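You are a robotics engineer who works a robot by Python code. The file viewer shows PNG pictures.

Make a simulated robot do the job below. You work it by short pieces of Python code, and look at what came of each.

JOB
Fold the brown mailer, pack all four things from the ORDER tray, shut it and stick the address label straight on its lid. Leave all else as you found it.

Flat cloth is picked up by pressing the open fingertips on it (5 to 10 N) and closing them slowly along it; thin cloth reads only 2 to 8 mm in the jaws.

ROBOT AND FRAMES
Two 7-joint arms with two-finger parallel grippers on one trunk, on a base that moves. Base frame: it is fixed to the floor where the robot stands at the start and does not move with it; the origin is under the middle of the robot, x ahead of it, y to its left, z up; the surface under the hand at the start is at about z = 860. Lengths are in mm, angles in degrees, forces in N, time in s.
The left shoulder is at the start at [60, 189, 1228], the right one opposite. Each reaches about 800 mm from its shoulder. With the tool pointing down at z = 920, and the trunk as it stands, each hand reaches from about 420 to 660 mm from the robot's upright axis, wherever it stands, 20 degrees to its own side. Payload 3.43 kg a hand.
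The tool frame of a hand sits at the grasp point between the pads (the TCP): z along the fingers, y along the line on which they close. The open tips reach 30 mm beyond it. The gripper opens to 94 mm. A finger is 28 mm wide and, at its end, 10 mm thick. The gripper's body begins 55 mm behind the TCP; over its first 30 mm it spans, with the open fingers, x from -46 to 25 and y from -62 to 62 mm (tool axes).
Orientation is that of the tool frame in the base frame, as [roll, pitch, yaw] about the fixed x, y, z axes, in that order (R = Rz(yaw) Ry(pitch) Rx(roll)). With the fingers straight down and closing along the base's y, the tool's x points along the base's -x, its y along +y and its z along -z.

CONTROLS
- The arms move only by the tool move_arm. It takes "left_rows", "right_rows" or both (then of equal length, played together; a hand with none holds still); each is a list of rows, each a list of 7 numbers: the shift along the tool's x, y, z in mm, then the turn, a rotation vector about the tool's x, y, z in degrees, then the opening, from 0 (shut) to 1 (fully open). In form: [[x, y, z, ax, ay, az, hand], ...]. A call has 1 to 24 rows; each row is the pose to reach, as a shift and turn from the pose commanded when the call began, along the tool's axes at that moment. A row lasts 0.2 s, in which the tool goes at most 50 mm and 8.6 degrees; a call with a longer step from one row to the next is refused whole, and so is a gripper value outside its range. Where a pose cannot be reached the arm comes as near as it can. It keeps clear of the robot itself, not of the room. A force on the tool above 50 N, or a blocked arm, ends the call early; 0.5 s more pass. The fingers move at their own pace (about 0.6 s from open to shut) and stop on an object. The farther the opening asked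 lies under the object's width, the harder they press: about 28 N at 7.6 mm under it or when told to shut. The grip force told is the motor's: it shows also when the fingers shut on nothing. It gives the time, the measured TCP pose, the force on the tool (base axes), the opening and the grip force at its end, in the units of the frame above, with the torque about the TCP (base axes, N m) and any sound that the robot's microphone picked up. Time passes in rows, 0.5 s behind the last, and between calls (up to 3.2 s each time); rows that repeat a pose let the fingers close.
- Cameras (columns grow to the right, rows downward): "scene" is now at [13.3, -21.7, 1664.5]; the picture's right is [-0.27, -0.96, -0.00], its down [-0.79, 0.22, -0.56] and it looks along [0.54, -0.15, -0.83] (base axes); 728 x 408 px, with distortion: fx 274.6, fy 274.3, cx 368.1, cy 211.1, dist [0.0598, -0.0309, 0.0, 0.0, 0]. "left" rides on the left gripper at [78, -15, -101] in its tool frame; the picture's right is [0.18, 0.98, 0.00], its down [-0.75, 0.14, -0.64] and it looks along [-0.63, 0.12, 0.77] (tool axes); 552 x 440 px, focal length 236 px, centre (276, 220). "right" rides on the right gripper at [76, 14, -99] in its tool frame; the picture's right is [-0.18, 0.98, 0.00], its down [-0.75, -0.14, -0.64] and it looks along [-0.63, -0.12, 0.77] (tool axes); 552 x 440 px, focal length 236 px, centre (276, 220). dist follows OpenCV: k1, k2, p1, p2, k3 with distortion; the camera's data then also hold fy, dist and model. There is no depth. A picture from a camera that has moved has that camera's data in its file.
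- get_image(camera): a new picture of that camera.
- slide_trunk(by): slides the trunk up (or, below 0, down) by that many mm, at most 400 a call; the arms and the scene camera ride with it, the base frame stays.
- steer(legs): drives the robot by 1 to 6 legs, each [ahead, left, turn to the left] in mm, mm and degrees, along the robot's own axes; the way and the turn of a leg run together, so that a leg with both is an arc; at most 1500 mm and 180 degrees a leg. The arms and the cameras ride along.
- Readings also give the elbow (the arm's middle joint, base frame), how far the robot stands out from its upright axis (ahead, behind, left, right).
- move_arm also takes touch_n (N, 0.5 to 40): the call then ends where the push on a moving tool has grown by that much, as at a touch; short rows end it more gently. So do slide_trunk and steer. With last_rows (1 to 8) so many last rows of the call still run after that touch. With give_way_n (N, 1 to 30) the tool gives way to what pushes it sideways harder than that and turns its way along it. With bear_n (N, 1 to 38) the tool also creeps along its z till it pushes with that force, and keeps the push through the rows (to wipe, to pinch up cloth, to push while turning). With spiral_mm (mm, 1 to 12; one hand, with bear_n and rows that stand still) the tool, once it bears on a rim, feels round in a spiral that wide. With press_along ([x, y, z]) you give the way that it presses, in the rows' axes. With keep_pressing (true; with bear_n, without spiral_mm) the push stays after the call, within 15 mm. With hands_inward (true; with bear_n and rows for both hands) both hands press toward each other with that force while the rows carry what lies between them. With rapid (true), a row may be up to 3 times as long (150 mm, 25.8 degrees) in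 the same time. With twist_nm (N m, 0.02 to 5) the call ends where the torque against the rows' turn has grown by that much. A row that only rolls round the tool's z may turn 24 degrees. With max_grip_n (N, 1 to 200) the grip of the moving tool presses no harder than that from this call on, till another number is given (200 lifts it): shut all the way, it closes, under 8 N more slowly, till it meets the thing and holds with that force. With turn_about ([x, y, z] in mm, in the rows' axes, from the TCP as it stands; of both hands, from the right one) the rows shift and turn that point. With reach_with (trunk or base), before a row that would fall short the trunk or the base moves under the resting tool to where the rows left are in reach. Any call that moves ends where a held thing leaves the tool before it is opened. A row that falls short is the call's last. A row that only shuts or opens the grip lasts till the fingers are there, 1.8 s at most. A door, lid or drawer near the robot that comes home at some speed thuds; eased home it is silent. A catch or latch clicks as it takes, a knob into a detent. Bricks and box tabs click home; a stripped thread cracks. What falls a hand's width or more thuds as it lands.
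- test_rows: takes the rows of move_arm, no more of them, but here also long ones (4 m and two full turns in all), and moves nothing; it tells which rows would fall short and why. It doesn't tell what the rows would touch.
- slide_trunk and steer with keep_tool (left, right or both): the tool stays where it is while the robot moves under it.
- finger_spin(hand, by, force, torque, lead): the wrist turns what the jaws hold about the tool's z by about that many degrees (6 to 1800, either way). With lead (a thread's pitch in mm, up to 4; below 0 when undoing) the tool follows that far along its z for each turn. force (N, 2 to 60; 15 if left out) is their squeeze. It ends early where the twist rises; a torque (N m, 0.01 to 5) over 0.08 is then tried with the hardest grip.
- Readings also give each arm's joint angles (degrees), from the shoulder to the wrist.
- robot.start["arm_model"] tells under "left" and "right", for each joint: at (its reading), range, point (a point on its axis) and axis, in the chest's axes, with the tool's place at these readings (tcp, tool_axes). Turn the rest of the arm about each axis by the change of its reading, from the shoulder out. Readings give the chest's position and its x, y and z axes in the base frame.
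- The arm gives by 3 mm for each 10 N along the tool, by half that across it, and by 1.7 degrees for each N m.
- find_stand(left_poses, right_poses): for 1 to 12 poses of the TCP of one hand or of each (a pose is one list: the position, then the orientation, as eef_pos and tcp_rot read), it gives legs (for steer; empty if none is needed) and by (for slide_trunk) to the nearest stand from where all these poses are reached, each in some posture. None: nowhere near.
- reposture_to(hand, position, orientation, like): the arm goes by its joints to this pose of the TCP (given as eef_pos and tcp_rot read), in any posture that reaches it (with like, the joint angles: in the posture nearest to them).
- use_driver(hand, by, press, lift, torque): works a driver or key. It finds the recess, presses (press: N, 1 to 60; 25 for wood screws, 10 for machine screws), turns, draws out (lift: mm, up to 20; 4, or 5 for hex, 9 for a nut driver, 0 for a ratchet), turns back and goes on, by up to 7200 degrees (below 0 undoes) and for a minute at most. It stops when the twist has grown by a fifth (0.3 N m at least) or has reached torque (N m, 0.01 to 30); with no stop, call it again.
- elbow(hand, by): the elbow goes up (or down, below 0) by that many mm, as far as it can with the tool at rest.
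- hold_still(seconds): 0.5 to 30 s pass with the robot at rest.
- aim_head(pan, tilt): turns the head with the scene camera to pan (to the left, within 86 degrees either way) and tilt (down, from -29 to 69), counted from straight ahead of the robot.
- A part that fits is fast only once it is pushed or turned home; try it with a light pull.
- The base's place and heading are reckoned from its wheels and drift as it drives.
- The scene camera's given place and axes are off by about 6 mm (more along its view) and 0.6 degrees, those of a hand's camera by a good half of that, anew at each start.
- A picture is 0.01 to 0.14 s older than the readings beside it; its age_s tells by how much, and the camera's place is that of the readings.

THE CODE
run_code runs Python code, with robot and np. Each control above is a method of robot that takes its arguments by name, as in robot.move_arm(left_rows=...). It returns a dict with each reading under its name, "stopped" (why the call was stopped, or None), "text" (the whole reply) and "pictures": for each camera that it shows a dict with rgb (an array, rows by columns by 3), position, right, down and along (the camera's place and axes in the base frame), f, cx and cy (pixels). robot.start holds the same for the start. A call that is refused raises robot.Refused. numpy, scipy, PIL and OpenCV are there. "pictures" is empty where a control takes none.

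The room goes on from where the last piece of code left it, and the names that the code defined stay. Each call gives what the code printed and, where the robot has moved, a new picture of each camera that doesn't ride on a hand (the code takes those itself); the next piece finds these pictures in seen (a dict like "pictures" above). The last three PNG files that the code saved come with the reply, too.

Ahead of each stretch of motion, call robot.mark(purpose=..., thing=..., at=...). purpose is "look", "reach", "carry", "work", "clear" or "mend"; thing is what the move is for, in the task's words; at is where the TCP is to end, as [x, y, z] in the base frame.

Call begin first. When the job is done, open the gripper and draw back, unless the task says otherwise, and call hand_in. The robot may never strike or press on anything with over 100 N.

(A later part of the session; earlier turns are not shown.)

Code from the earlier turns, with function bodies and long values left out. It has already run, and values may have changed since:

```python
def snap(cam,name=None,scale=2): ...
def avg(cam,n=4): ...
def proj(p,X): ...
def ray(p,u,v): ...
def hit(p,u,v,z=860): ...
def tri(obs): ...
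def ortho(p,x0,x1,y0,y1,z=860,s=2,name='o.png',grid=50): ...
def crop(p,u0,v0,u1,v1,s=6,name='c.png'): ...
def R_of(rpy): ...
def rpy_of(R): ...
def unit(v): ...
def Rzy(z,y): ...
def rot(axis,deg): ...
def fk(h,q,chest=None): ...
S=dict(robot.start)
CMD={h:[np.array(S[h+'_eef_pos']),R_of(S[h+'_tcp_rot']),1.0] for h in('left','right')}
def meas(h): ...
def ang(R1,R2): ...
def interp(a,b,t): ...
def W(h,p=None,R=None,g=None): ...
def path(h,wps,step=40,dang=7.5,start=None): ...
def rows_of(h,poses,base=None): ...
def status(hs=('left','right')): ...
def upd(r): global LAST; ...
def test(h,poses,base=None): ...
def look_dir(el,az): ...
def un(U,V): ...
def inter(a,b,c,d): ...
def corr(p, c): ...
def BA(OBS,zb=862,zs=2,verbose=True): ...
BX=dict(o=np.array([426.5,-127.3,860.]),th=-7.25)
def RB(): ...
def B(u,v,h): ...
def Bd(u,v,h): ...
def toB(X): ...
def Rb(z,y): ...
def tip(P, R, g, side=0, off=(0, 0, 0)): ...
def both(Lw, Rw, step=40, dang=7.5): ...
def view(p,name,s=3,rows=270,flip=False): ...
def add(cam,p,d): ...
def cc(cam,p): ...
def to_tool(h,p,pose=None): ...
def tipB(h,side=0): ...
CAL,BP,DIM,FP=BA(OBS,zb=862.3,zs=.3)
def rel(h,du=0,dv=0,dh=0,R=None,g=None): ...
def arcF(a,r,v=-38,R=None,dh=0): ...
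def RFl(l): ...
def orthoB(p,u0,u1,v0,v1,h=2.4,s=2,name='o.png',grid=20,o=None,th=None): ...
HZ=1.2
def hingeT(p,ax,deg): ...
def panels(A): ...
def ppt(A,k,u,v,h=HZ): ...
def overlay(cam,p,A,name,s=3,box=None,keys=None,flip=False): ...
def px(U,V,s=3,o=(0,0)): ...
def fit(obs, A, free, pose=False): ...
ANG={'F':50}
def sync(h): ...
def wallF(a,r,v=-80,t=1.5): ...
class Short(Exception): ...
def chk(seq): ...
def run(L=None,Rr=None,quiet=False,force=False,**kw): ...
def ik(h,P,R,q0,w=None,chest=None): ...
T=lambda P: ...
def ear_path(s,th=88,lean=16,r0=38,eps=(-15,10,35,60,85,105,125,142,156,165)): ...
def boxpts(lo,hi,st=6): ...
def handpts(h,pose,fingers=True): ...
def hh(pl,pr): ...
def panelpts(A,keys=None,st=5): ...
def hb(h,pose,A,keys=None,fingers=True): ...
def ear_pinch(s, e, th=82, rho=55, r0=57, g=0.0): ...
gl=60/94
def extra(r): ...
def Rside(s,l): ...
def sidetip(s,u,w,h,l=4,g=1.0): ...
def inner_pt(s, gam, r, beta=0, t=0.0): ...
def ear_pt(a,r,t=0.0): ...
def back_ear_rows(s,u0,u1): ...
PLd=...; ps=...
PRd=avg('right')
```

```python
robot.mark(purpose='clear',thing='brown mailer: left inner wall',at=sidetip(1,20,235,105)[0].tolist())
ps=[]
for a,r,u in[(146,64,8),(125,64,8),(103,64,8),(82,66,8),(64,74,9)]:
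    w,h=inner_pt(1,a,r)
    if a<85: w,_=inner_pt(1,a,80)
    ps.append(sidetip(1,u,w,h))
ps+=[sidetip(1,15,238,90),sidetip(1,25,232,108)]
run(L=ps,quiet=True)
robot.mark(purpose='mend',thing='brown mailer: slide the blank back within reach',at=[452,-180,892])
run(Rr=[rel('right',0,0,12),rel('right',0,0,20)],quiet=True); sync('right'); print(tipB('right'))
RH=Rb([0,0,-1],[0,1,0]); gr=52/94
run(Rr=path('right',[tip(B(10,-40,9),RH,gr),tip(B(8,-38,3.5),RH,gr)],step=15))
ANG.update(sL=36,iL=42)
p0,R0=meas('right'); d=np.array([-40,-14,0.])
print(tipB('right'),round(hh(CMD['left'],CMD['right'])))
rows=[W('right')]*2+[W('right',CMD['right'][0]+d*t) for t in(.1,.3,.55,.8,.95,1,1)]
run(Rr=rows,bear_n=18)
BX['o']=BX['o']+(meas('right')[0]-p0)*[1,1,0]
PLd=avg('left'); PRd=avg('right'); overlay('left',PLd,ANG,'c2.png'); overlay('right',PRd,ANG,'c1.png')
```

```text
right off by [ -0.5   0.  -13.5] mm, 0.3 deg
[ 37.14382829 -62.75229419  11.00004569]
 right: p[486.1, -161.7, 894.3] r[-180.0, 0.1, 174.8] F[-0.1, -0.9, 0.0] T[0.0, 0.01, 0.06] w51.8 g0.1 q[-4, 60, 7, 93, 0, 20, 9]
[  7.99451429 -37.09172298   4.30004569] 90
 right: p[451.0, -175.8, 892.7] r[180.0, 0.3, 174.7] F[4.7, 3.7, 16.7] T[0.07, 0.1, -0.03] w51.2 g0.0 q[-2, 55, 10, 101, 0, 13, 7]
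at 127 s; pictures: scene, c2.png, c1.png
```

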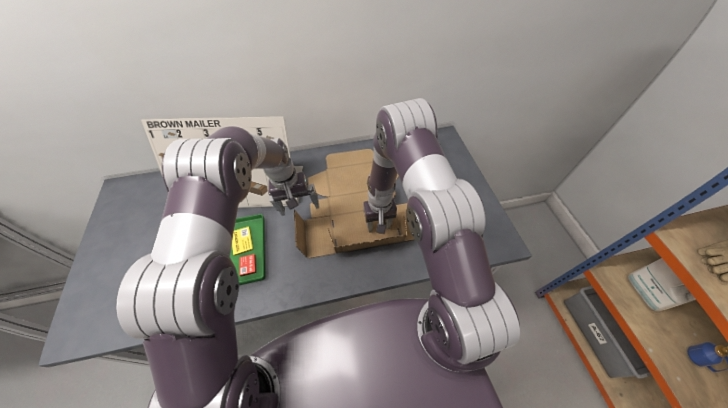

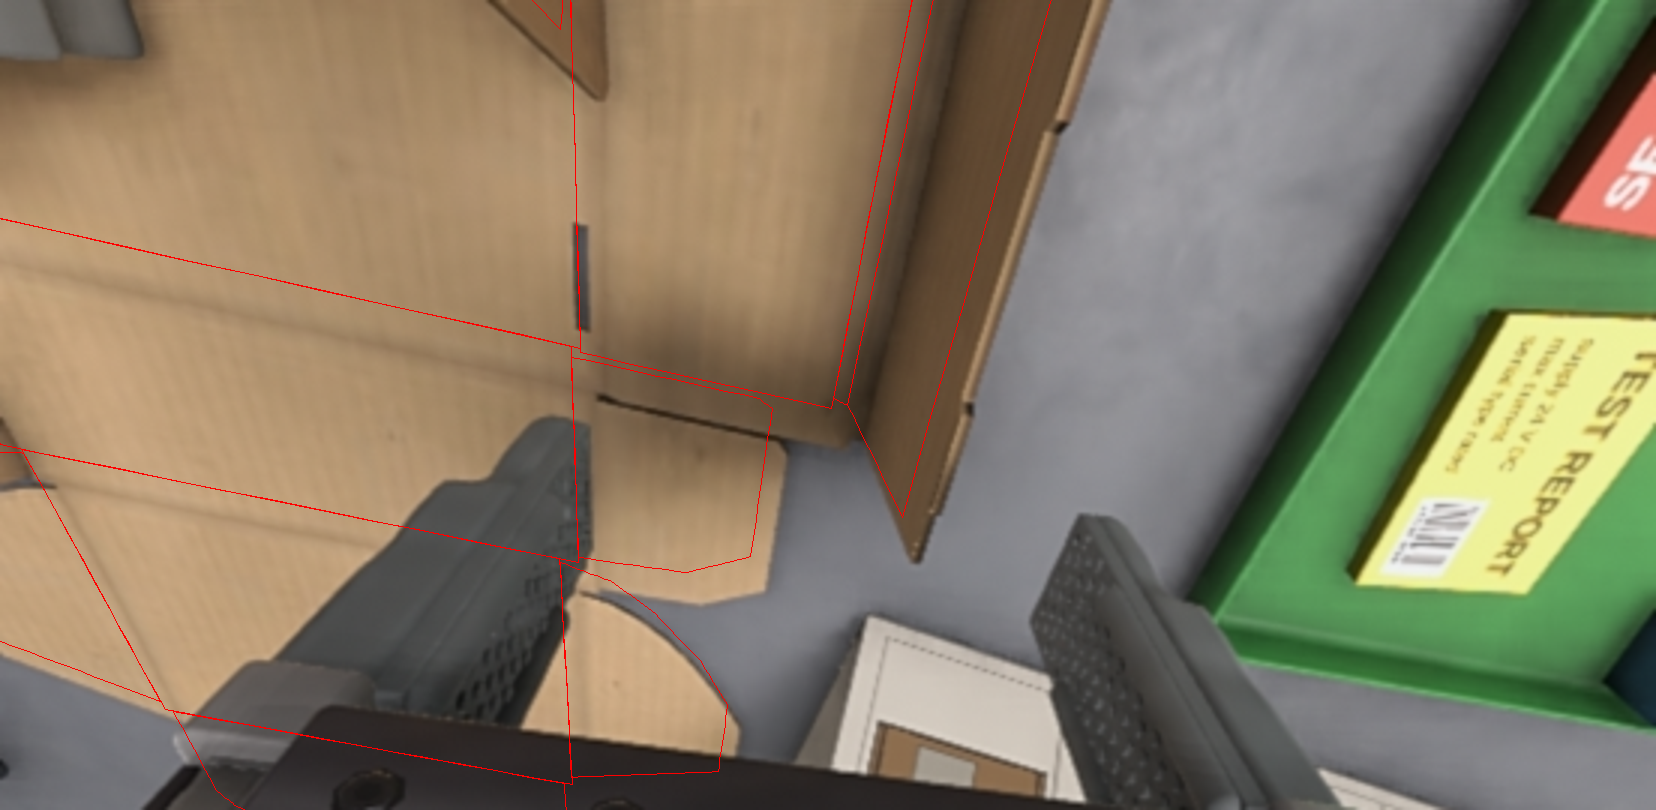

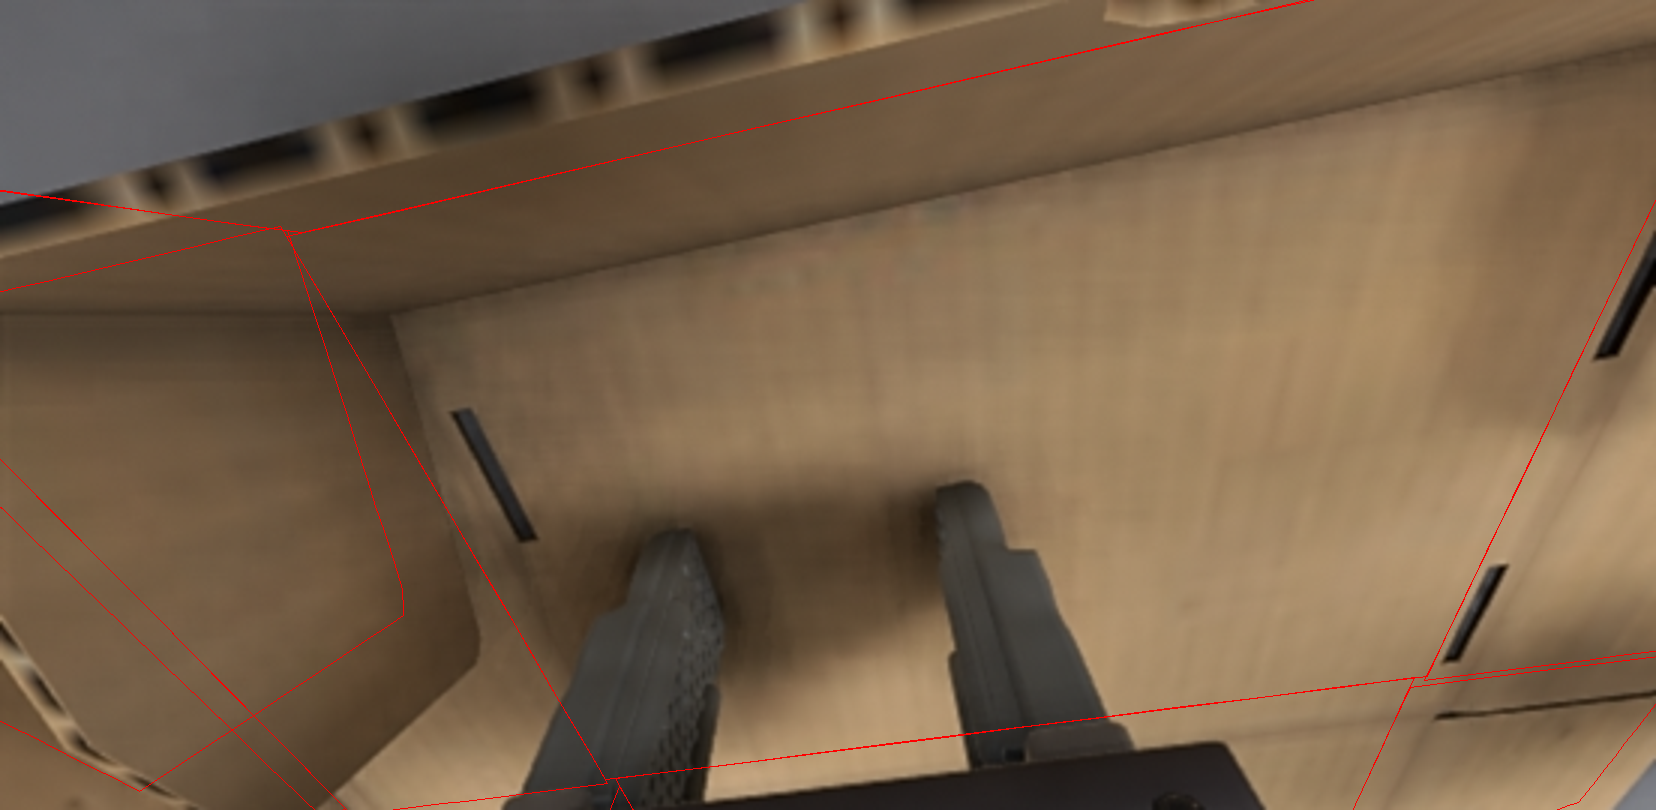

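```python
fit([('left',PLd,'base',(23.1,106.7,2.4),px(581,224)),('left',PLd,'base',(52.1,106.7,2.4),px(583,330)),('left',PLd,'oL',(72.5,196.3,2.4),px(845,448)),('left',PLd,'eBL',(135.4,176.8,2.4),px(766,591)),('left',PLd,'iL',(65,283.2),px(916,561)),
('right',PRd,'base',(-52.1,-106.7,2.4),px(461,410)),('right',PRd,'base',(-23.1,-106.7,2.4),px(528,540)),('right',PRd,'base',(23.1,106.7,2.4),px(1499,565)),('right',PRd,'base',(52.1,106.7,2.4),px(1451,661))],ANG,['iL'],pose=True)
print(tipB('right'),toB(FP['card']),hit(cc('left',PLd),*px(868,617),863))
p1,p2=back_ear_rows(1,100,102)
ap=path('left',[sidetip(1,100,228,100),sidetip(1,100,185,40),sidetip(1,100,183,10)],step=30)
print(chk({'left':ap+p1+p2}))
print([round(hh(p,meas('right')+(gr,))) for p in (p1+p2)[6:]],[round(hb('left',p,ANG,['F','eFL','iL'])) for p in (ap+p1+p2)[::2]])
for p in (p1+p2)[::3]: print(ik('left',p[0],p[1],[-25,70,5,60,0,45,25])[0].round())
```

```text
{'iL': 43.3} pose [ 460.3 -131.3  860. ] -5.25 res [ 0.9  0.7  1.2 -0.   1.2  0.5  0.8 -0.8 -0.2  1.6 -1.3  0.5 -1.  -0.
 -0.4 -0.9 -0.3 -0.7]
[ -5.04886149 -45.19679823   2.70041123] [134.09894589 212.64750456   4.9689958 ] [618.63336691  73.30827272 863.        ]
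every row is in reach
[34, 37, 38, 39, 38, 33, 29, 26, 25, 24, 24] [27, 21, 21, 19, 22, 27, 42, 63, 73, 66, 63, 56]
[-20.  79.   2.  50.   5.  48.  12.]
[-21.  76.   2.  52.   5.  49.  12.]
[-22.  73.   1.  53.   7.  51.  13.]
[-20.  72.   3.  54.  22.  49.   1.]
[-20.  75.   5.  50.  32.  48.  -7.]
[-21.  79.   4.  47.  32.  48.  -6.]
at 127 s; pictures: scene
```

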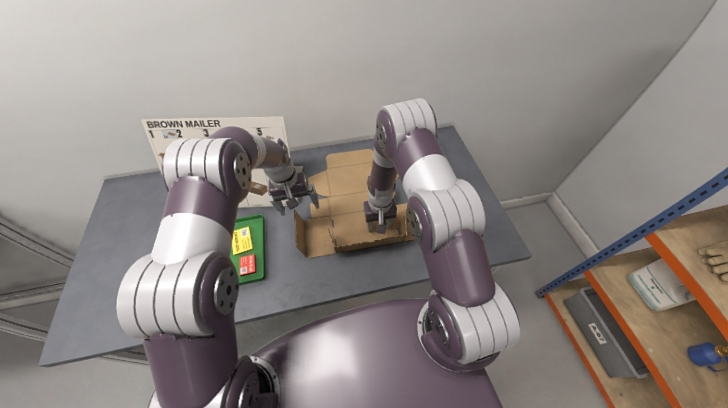

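```python
robot.mark(purpose='reach',thing='brown mailer: left back ear',at=sidetip(1,100,178,0)[0].tolist())
run(Rr=[W('right')]*2,bear_n=34,keep_pressing=True)
run(L=ap); print(tipB('left',1))
PLd=avg('left'); overlay('left',PLd,ANG,'c1.png')
```

```text
right: p[451.0, -175.8, 892.5] r[180.0, 0.5, 174.8] F[4.8, 1.9, 33.4] T[0.01, 0.13, 0.02] w51.2 g0.0 q[-2, 56, 10, 100, 0, 13, 7]
 left: p[571.5, -3.1, 903.6] r[-175.8, 0.0, 174.9] F[-0.5, 0.1, 0.5] T[0.01, 0.01, -0.01] w93.8 g0.0 q[-19, 72, 14, 43, 5, 50, 11]
[ 98.86270308 182.38465876  10.24569424]
at 130 s; pictures: scene, c1.png
```

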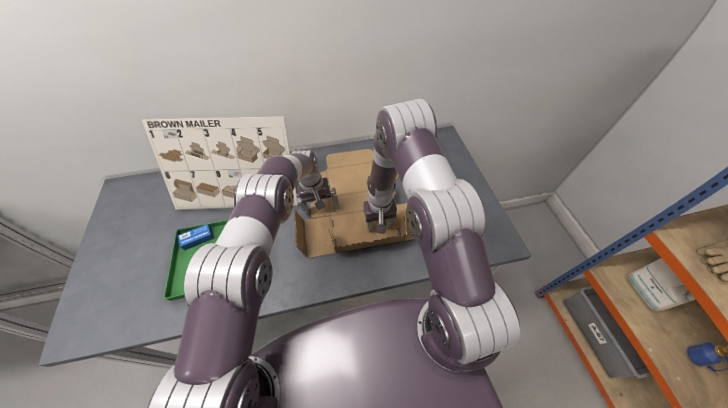

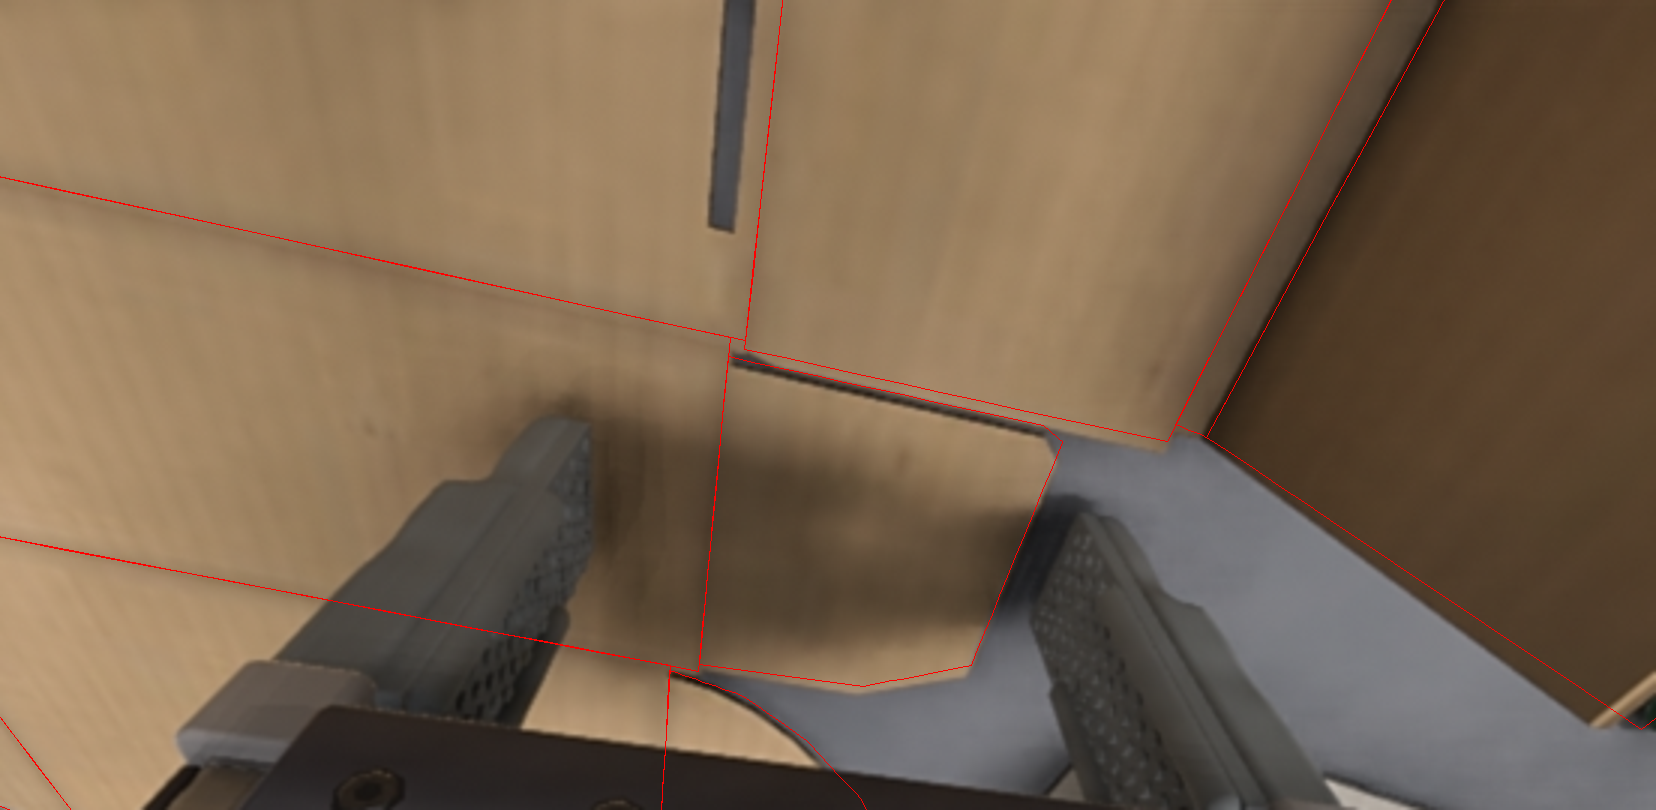

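```python
BX['o']=BX['o']+Bd(1.5,-0.5,0)
robot.mark(purpose='work',thing='brown mailer: fold the left back ear',at=sidetip(1,100,60,12)[0].tolist())
run(L=[sidetip(1,100,182,3.5),sidetip(1,100,181,1),sidetip(1,100,179,0.2),sidetip(1,100,176.5,0.1),sidetip(1,100,174,0.1)]); print(tipB('left',1))
p1,p2=back_ear_rows(1,100,100)
if S['left_contact_force'][1]>5:
    run(L=p1[:5]); print(tipB('left',1))
PLd=avg('left'); overlay('left',PLd,dict(ANG,eBL=33),'c1.png'); status(['right'])
```

```text
left: p[573.7, -9.4, 893.1] r[-176.5, 0.1, 174.9] F[1.0, 9.4, 0.6] T[0.36, -0.12, 0.01] w93.9 g0.6 q[-20, 76, 12, 40, 4, 51, 12]
[100.1861782  177.26669377   0.28977709]
 left: p[572.6, -21.9, 929.9] r[-176.6, 0.0, 174.7] F[2.3, 7.7, 3.3] T[0.41, -0.08, -0.1] w93.9 g0.4 q[-21, 70, 13, 43, 4, 53, 14]
[100.33491029 164.77566819  37.16837092]
 right: p[450.8, -176.1, 892.4] r[-179.9, 0.4, 174.6] F[3.3, -0.5, 34.6] T[0.03, 0.15, -0.02] w51.2 g0.0 q[-2, 56, 10, 100, 0, 13, 7]
at 133 s; pictures: scene, c1.png
```

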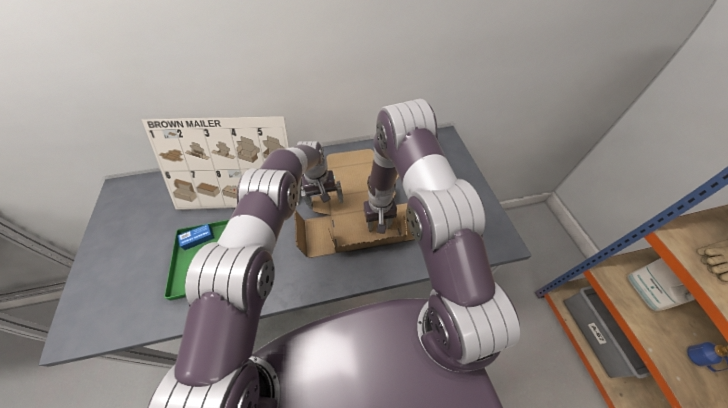

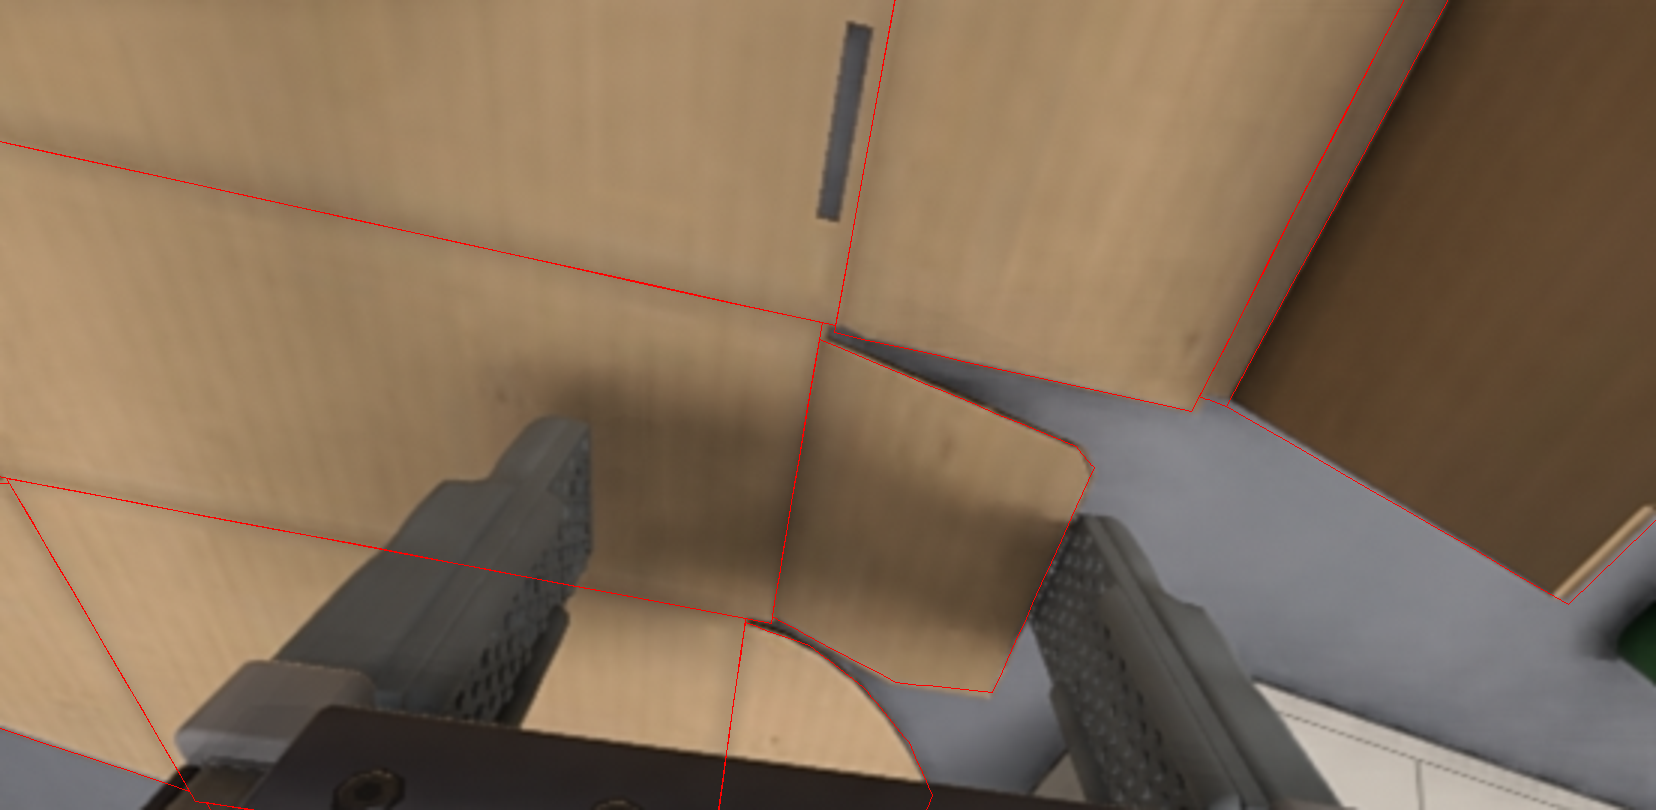

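```python
run(L=p1[5:]+p2+[sidetip(1,100,*ear_pt(168,52,1.2),24,.4)]); PLd=avg('left'); overlay('left',PLd,dict(ANG,eBL=168),'c1.png')
def Rlean(l): return Rb([np.sin(np.radians(l)),0,-np.cos(np.radians(l))],[0,1,0])   # body leans toward the robot
def back_pinch(th,l,g=0.,r=50,e=55,dep=11):
    t=np.radians(th); P=B(71+r*np.cos(t)-e*np.sin(t),109.5,HZ+r*np.sin(t)+e*np.cos(t))
    return tip(P,Rlean(l),g,0,off=(0,0,-dep))
ps=[]
for a,r,l,g in[(150,53,20,.45),(128,54,15,.5),(106,55,10,.55)]:
    w,h=ear_pt(a,r,1.2); ps.append(tip(B(100,w,h),Rb([np.sin(np.radians((168-a)/9)),-np.sin(np.radians(l)),-1],[0,1,0]),g,1))
bp=back_pinch(0,12,.42); ps+=path('left',[[bp[0]+[0,0,5],bp[1],.45],bp],step=12,start=ps[-1])
raise_=[back_pinch(t,np.interp(t,[0,60,90],[12,15,20])) for t in np.arange(4,93,6)]
print(chk({'left':ps+raise_}))
Rw=tip(B(3,-38,2.5),Rb([0,0,-1],[0,1,0]),1.)
print([round(hh(p,Rw)) for p in (ps+raise_)[::2]])
print([round(hb('left',p,dict(ANG,B=t,eBL=90),['F','eFL','iL','lid','dL','B'])) for t,p in zip(np.arange(4,93,6),raise_)])
print([round(hb('right',Rw,dict(ANG,B=t),['F','eFR','eBR','lid','dR','B'])) for t in (30,60,75,88,92)])
```

```text
left: p[567.2, -87.9, 908.2] r[-155.7, -0.2, 174.9] F[0.2, -0.4, 1.1] T[0.06, -0.02, 0.0] w37.0 g0.2 q[-20, 77, 13, 37, 31, 50, -4]
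every row is in reach
[8, 13, 7, 16, 13, 12, 12, 12, 12, 12, 12, 12]
[42, 43, 43, 42, 41, 40, 39, 38, 38, 37, 37, 37, 30, 22, 14]
[13, 11, 10, 10, 9]
at 136 s; pictures: scene, c1.png
```

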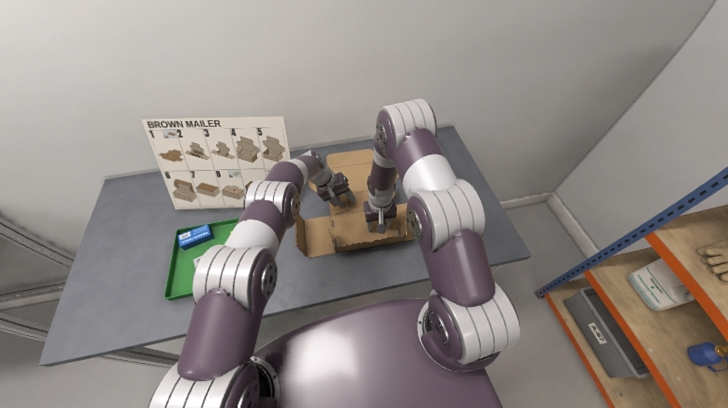

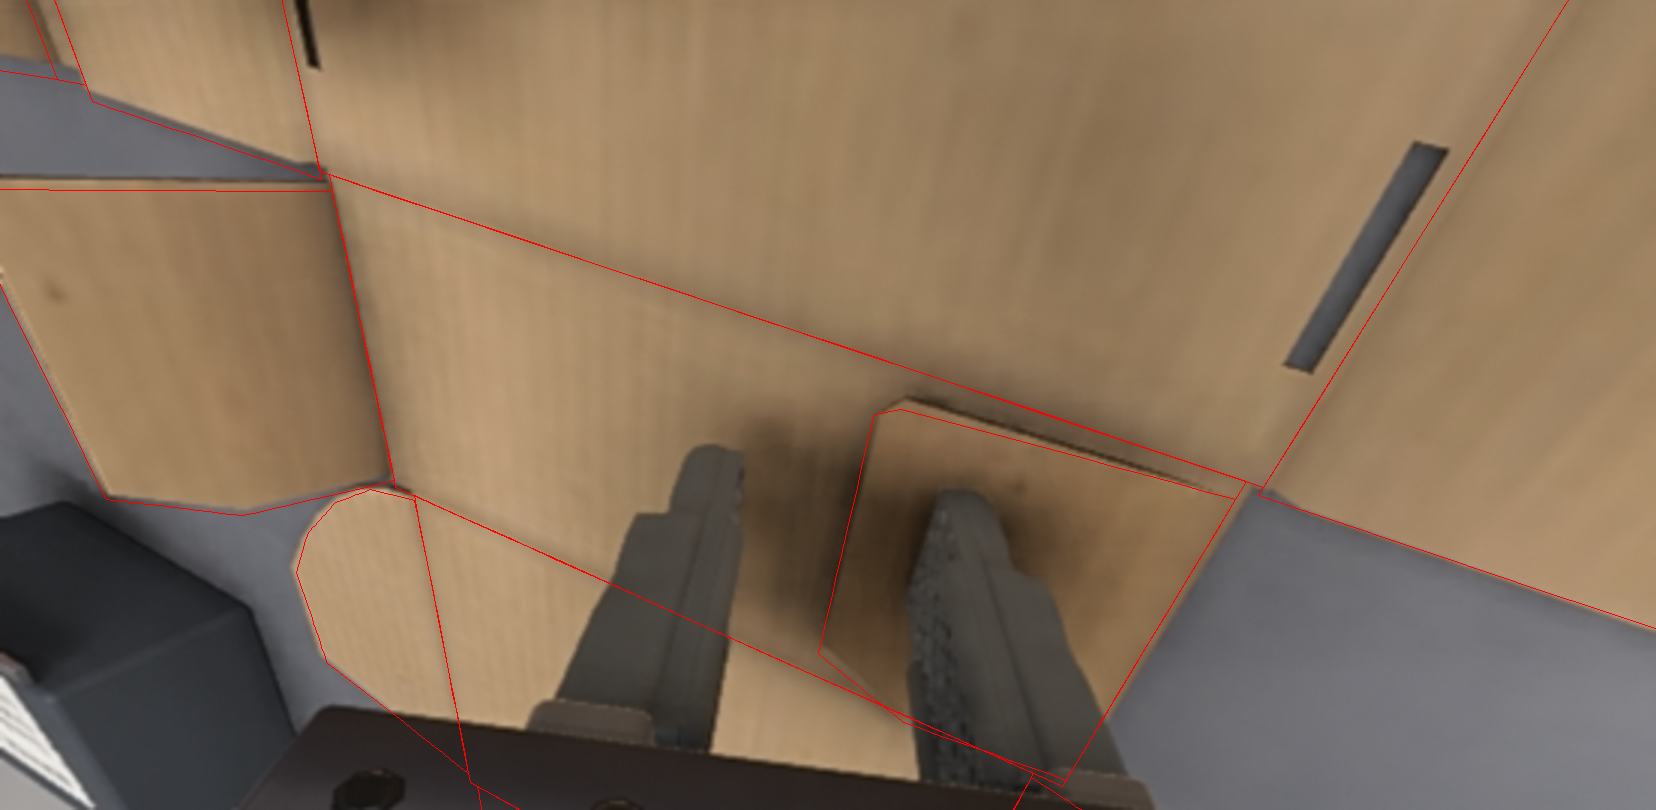

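```python
robot.mark(purpose='reach',thing='brown mailer: left back ear as a handle for the back wall',at=bp[0].tolist())
run(L=ps)
robot.mark(purpose='work',thing='brown mailer: hold the base down',at=tip(B(3,-41,2.5),RH,.95)[0].tolist())
run(Rr=[rel('right',0,0,12),rel('right',0,0,21)],quiet=True); sync('right'); print(tipB('right'))
RH=Rb([0,0,-1],[0,1,0]); gr=.95
run(Rr=[tip(B(0,-42,8),RH,gr),tip(B(2,-41,6),RH,gr),tip(B(3,-41,3.5),RH,gr)],quiet=True)
run(Rr=[W('right')]*3,bear_n=34,keep_pressing=True); print(tipB('right'))
ANG['eBL']=85
PLd=avg('left'); overlay('left',PLd,ANG,'c1.png'); PRd=avg('right'); overlay('right',PRd,ANG,'c2.png')
```

```text
left: p[587.4, -34.3, 934.4] r[-179.8, 11.9, 174.9] F[0.3, 0.8, -0.3] T[-0.01, 0.04, 0.03] w39.4 g0.1 q[-24, 64, 18, 49, -6, 38, 24]
  right off by [ -5.   -1.  -14.8] mm, 0.4 deg
[-11.68640609 -45.66151288   8.70004569]
 right: p[461.8, -172.4, 892.7] r[180.0, 0.1, 174.6] F[-4.8, -1.6, 32.0] T[-0.05, 0.17, -0.02] w89.5 g0.0 q[-2, 57, 10, 97, 0, 16, 8]
[  3.78987598 -40.32253421   2.70004569]
at 141 s; pictures: scene, c1.png, c2.png
```

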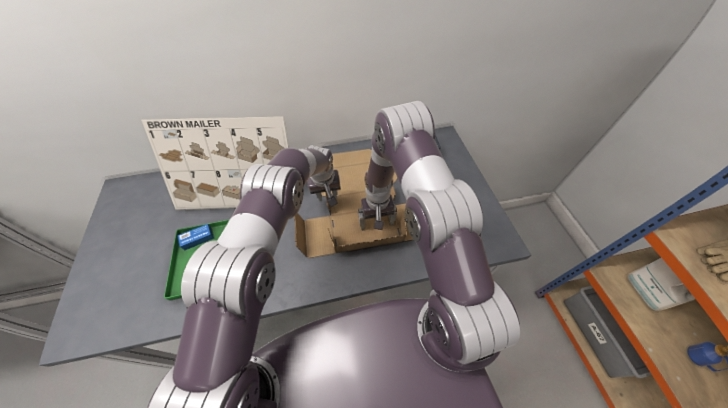

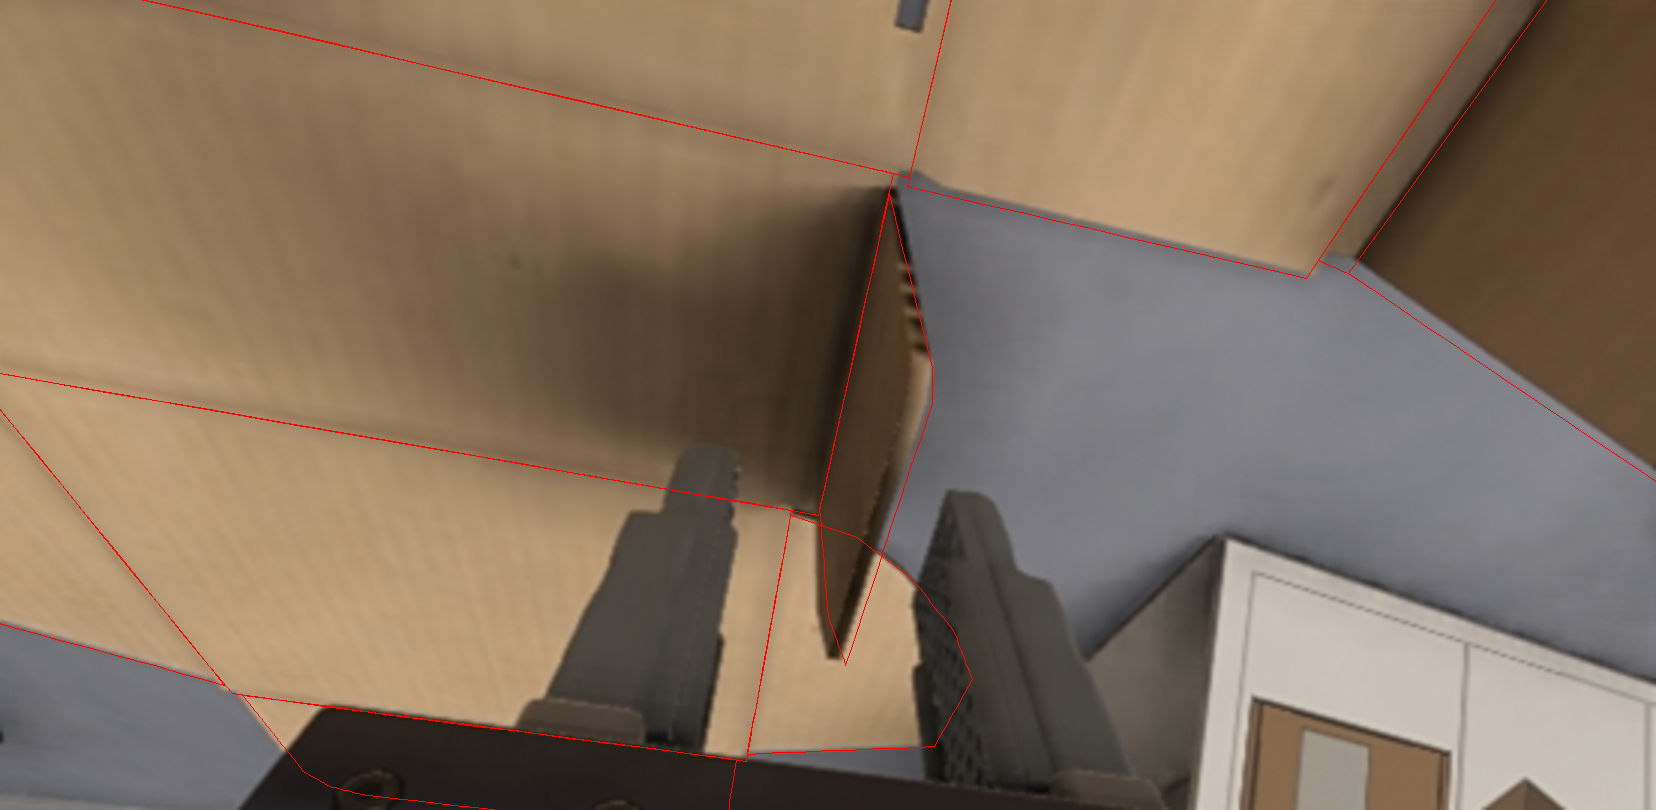

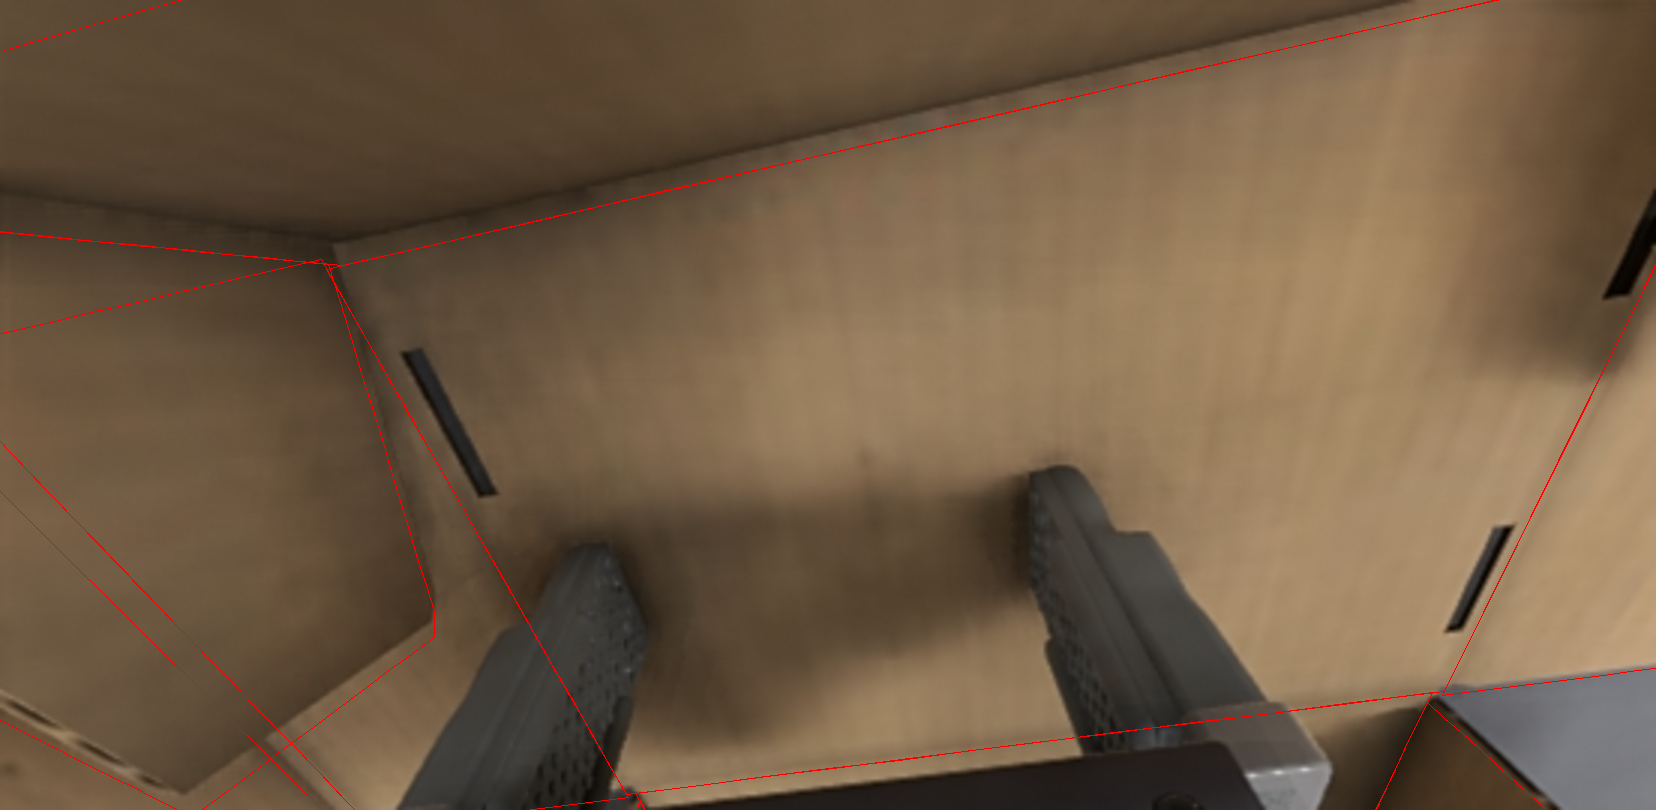

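```python
BX['o']=BX['o']+Bd(-2.5,0,0); ANG['eBL']=90
robot.mark(purpose='work',thing='brown mailer: raise the back wall',at=back_pinch(90,20)[0].tolist())
run(L=[back_pinch(0,12,.3),back_pinch(0,12,0)],max_grip_n=10)
run(L=[back_pinch(t,np.interp(t,[0,60,90],[12,15,20])) for t in (2,6,11,17,23,30,37,44)],touch_n=16); status(['right'])
PLd=avg('left'); overlay('left',PLd,dict(ANG,B=41),'c1.png'); overlay('scene',avg('scene'),dict(ANG,B=41),'c2.png',s=5)
```

```text
left: p[584.6, -33.2, 935.9] r[-179.5, 12.2, 174.8] F[0.4, 1.6, 3.3] T[0.07, -0.04, -0.07] w2.4 g28.5 q[-24, 63, 18, 50, -6, 37, 23]
 left: p[535.0, -28.3, 954.1] r[-179.7, 15.2, 174.9] F[8.1, 0.7, -3.3] T[0.08, -0.39, -0.01] w2.4 g11.4 q[-27, 47, 29, 66, -13, 24, 33]
 right: p[461.7, -172.2, 892.6] r[180.0, 0.0, 174.9] F[-7.4, -2.0, 34.1] T[-0.02, 0.2, 0.08] w89.5 g0.1 q[-2, 57, 10, 97, 0, 16, 7]
at 146 s; pictures: scene, c1.png, c2.png
```

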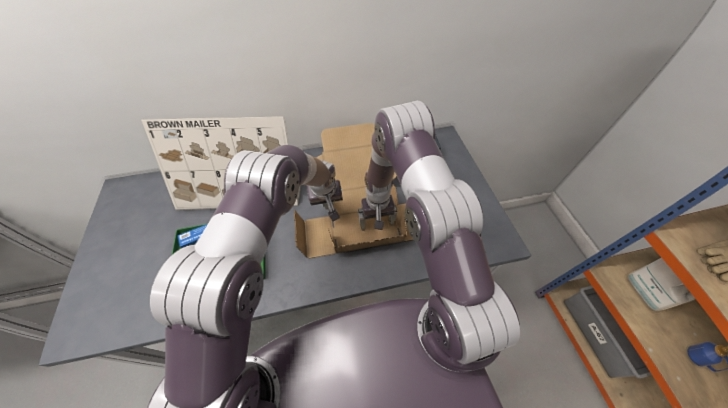

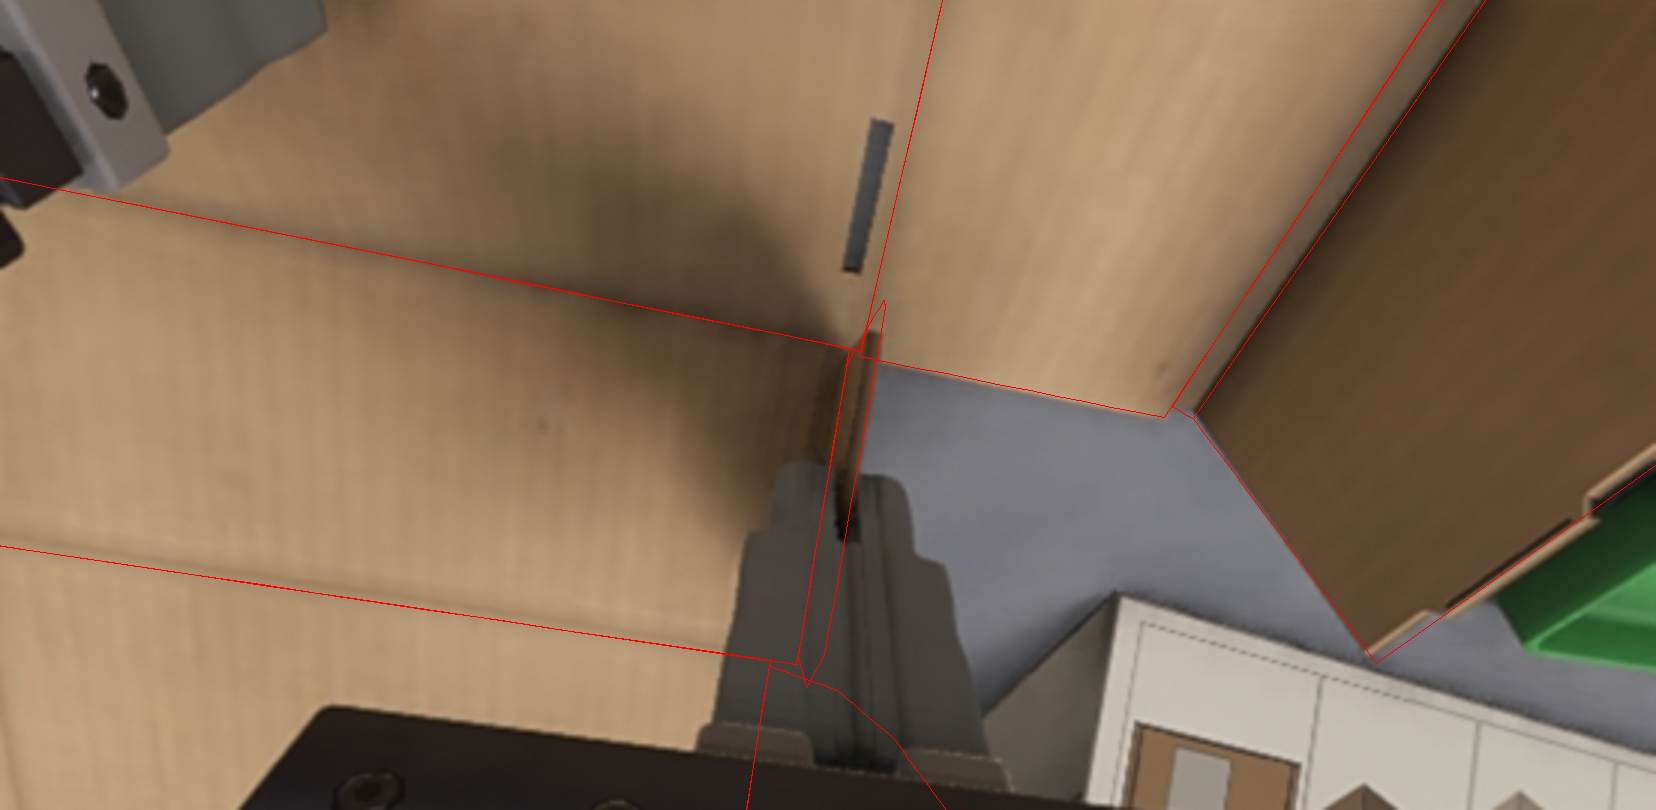

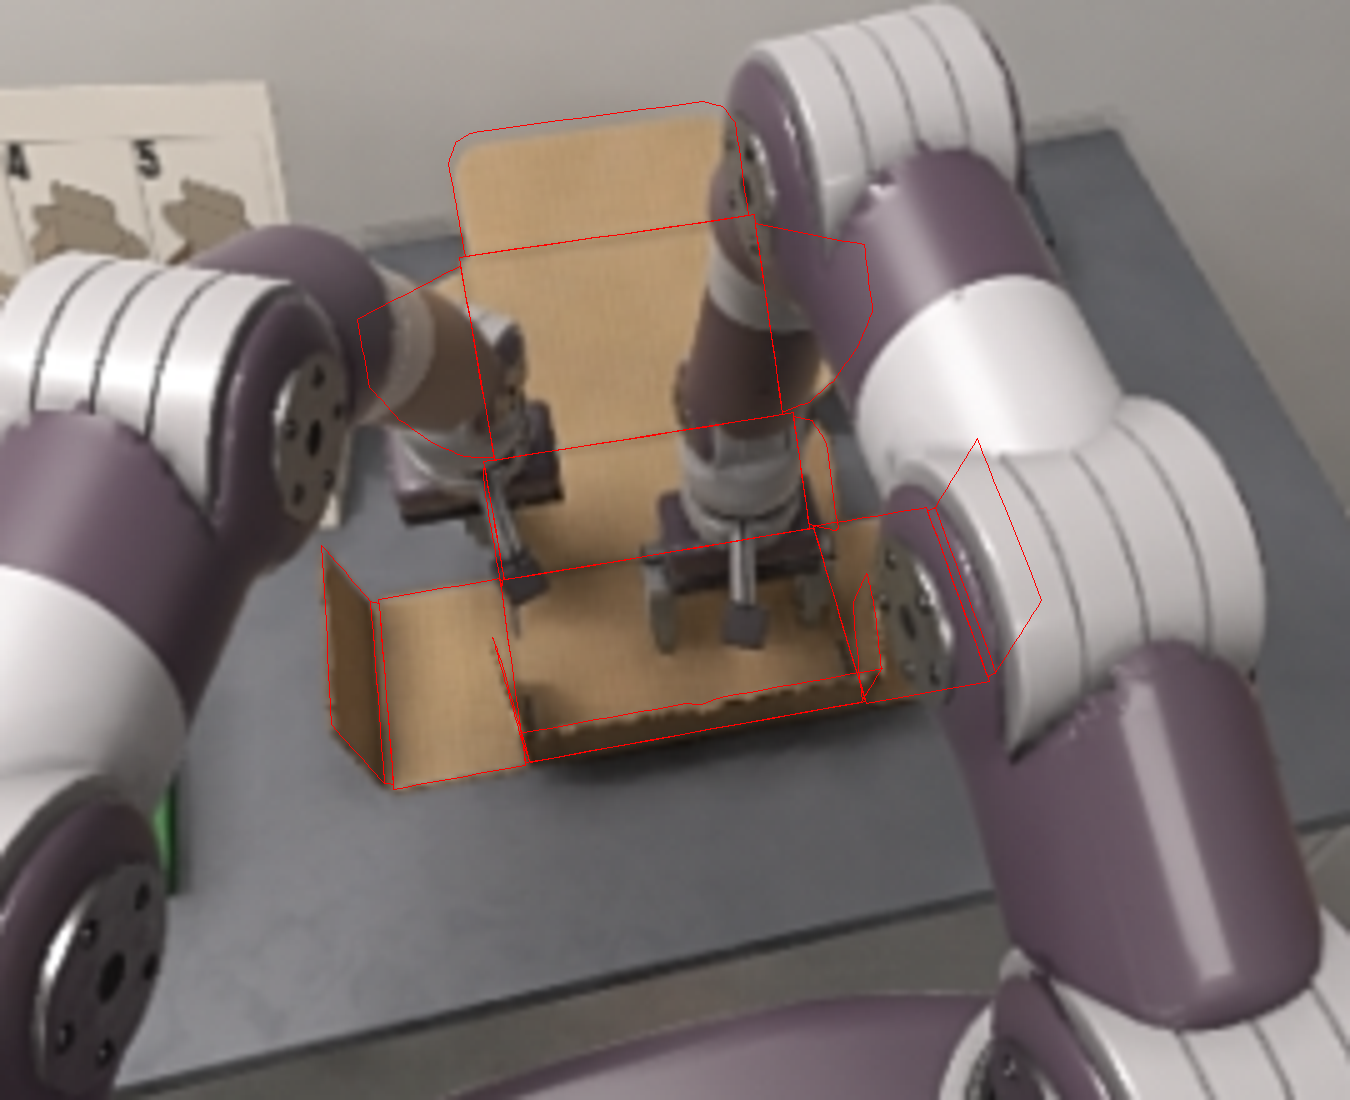

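```python
run(L=[back_pinch(t,np.interp(t,[0,60,90],[12,15,18]),e=np.interp(t,[44,90],[55,53])) for t in (51,58,65,72,78,84,89)],touch_n=12); status(['right'])
PLd=avg('left'); PRd=avg('right'); PSd=avg('scene'); A=dict(ANG,B=82); overlay('left',PLd,A,'c1.png'); overlay('scene',PSd,A,'c2.png',s=5); overlay('right',PRd,A,'c3.png')
```

```text
t 148.4 stopped in row 6 (left hand): the force on the tool changed by as much as was asked; the commanded pose now lies on the row's line, as far along as the tool got
 left: p[497.7, -26.6, 947.4] r[-179.8, 16.7, 175.0] F[0.1, 1.0, 2.9] T[0.11, 0.16, 0.05] w2.7 g10.1 q[-29, 40, 37, 72, -22, 18, 44]
 right: p[461.6, -172.2, 892.6] r[180.0, 0.1, 175.0] F[-3.8, -1.3, 32.1] T[-0.02, 0.17, 0.1] w89.5 g0.0 q[-2, 57, 10, 97, 0, 16, 7]
at 148 s; pictures: scene, c1.png, c2.png, c3.png
```

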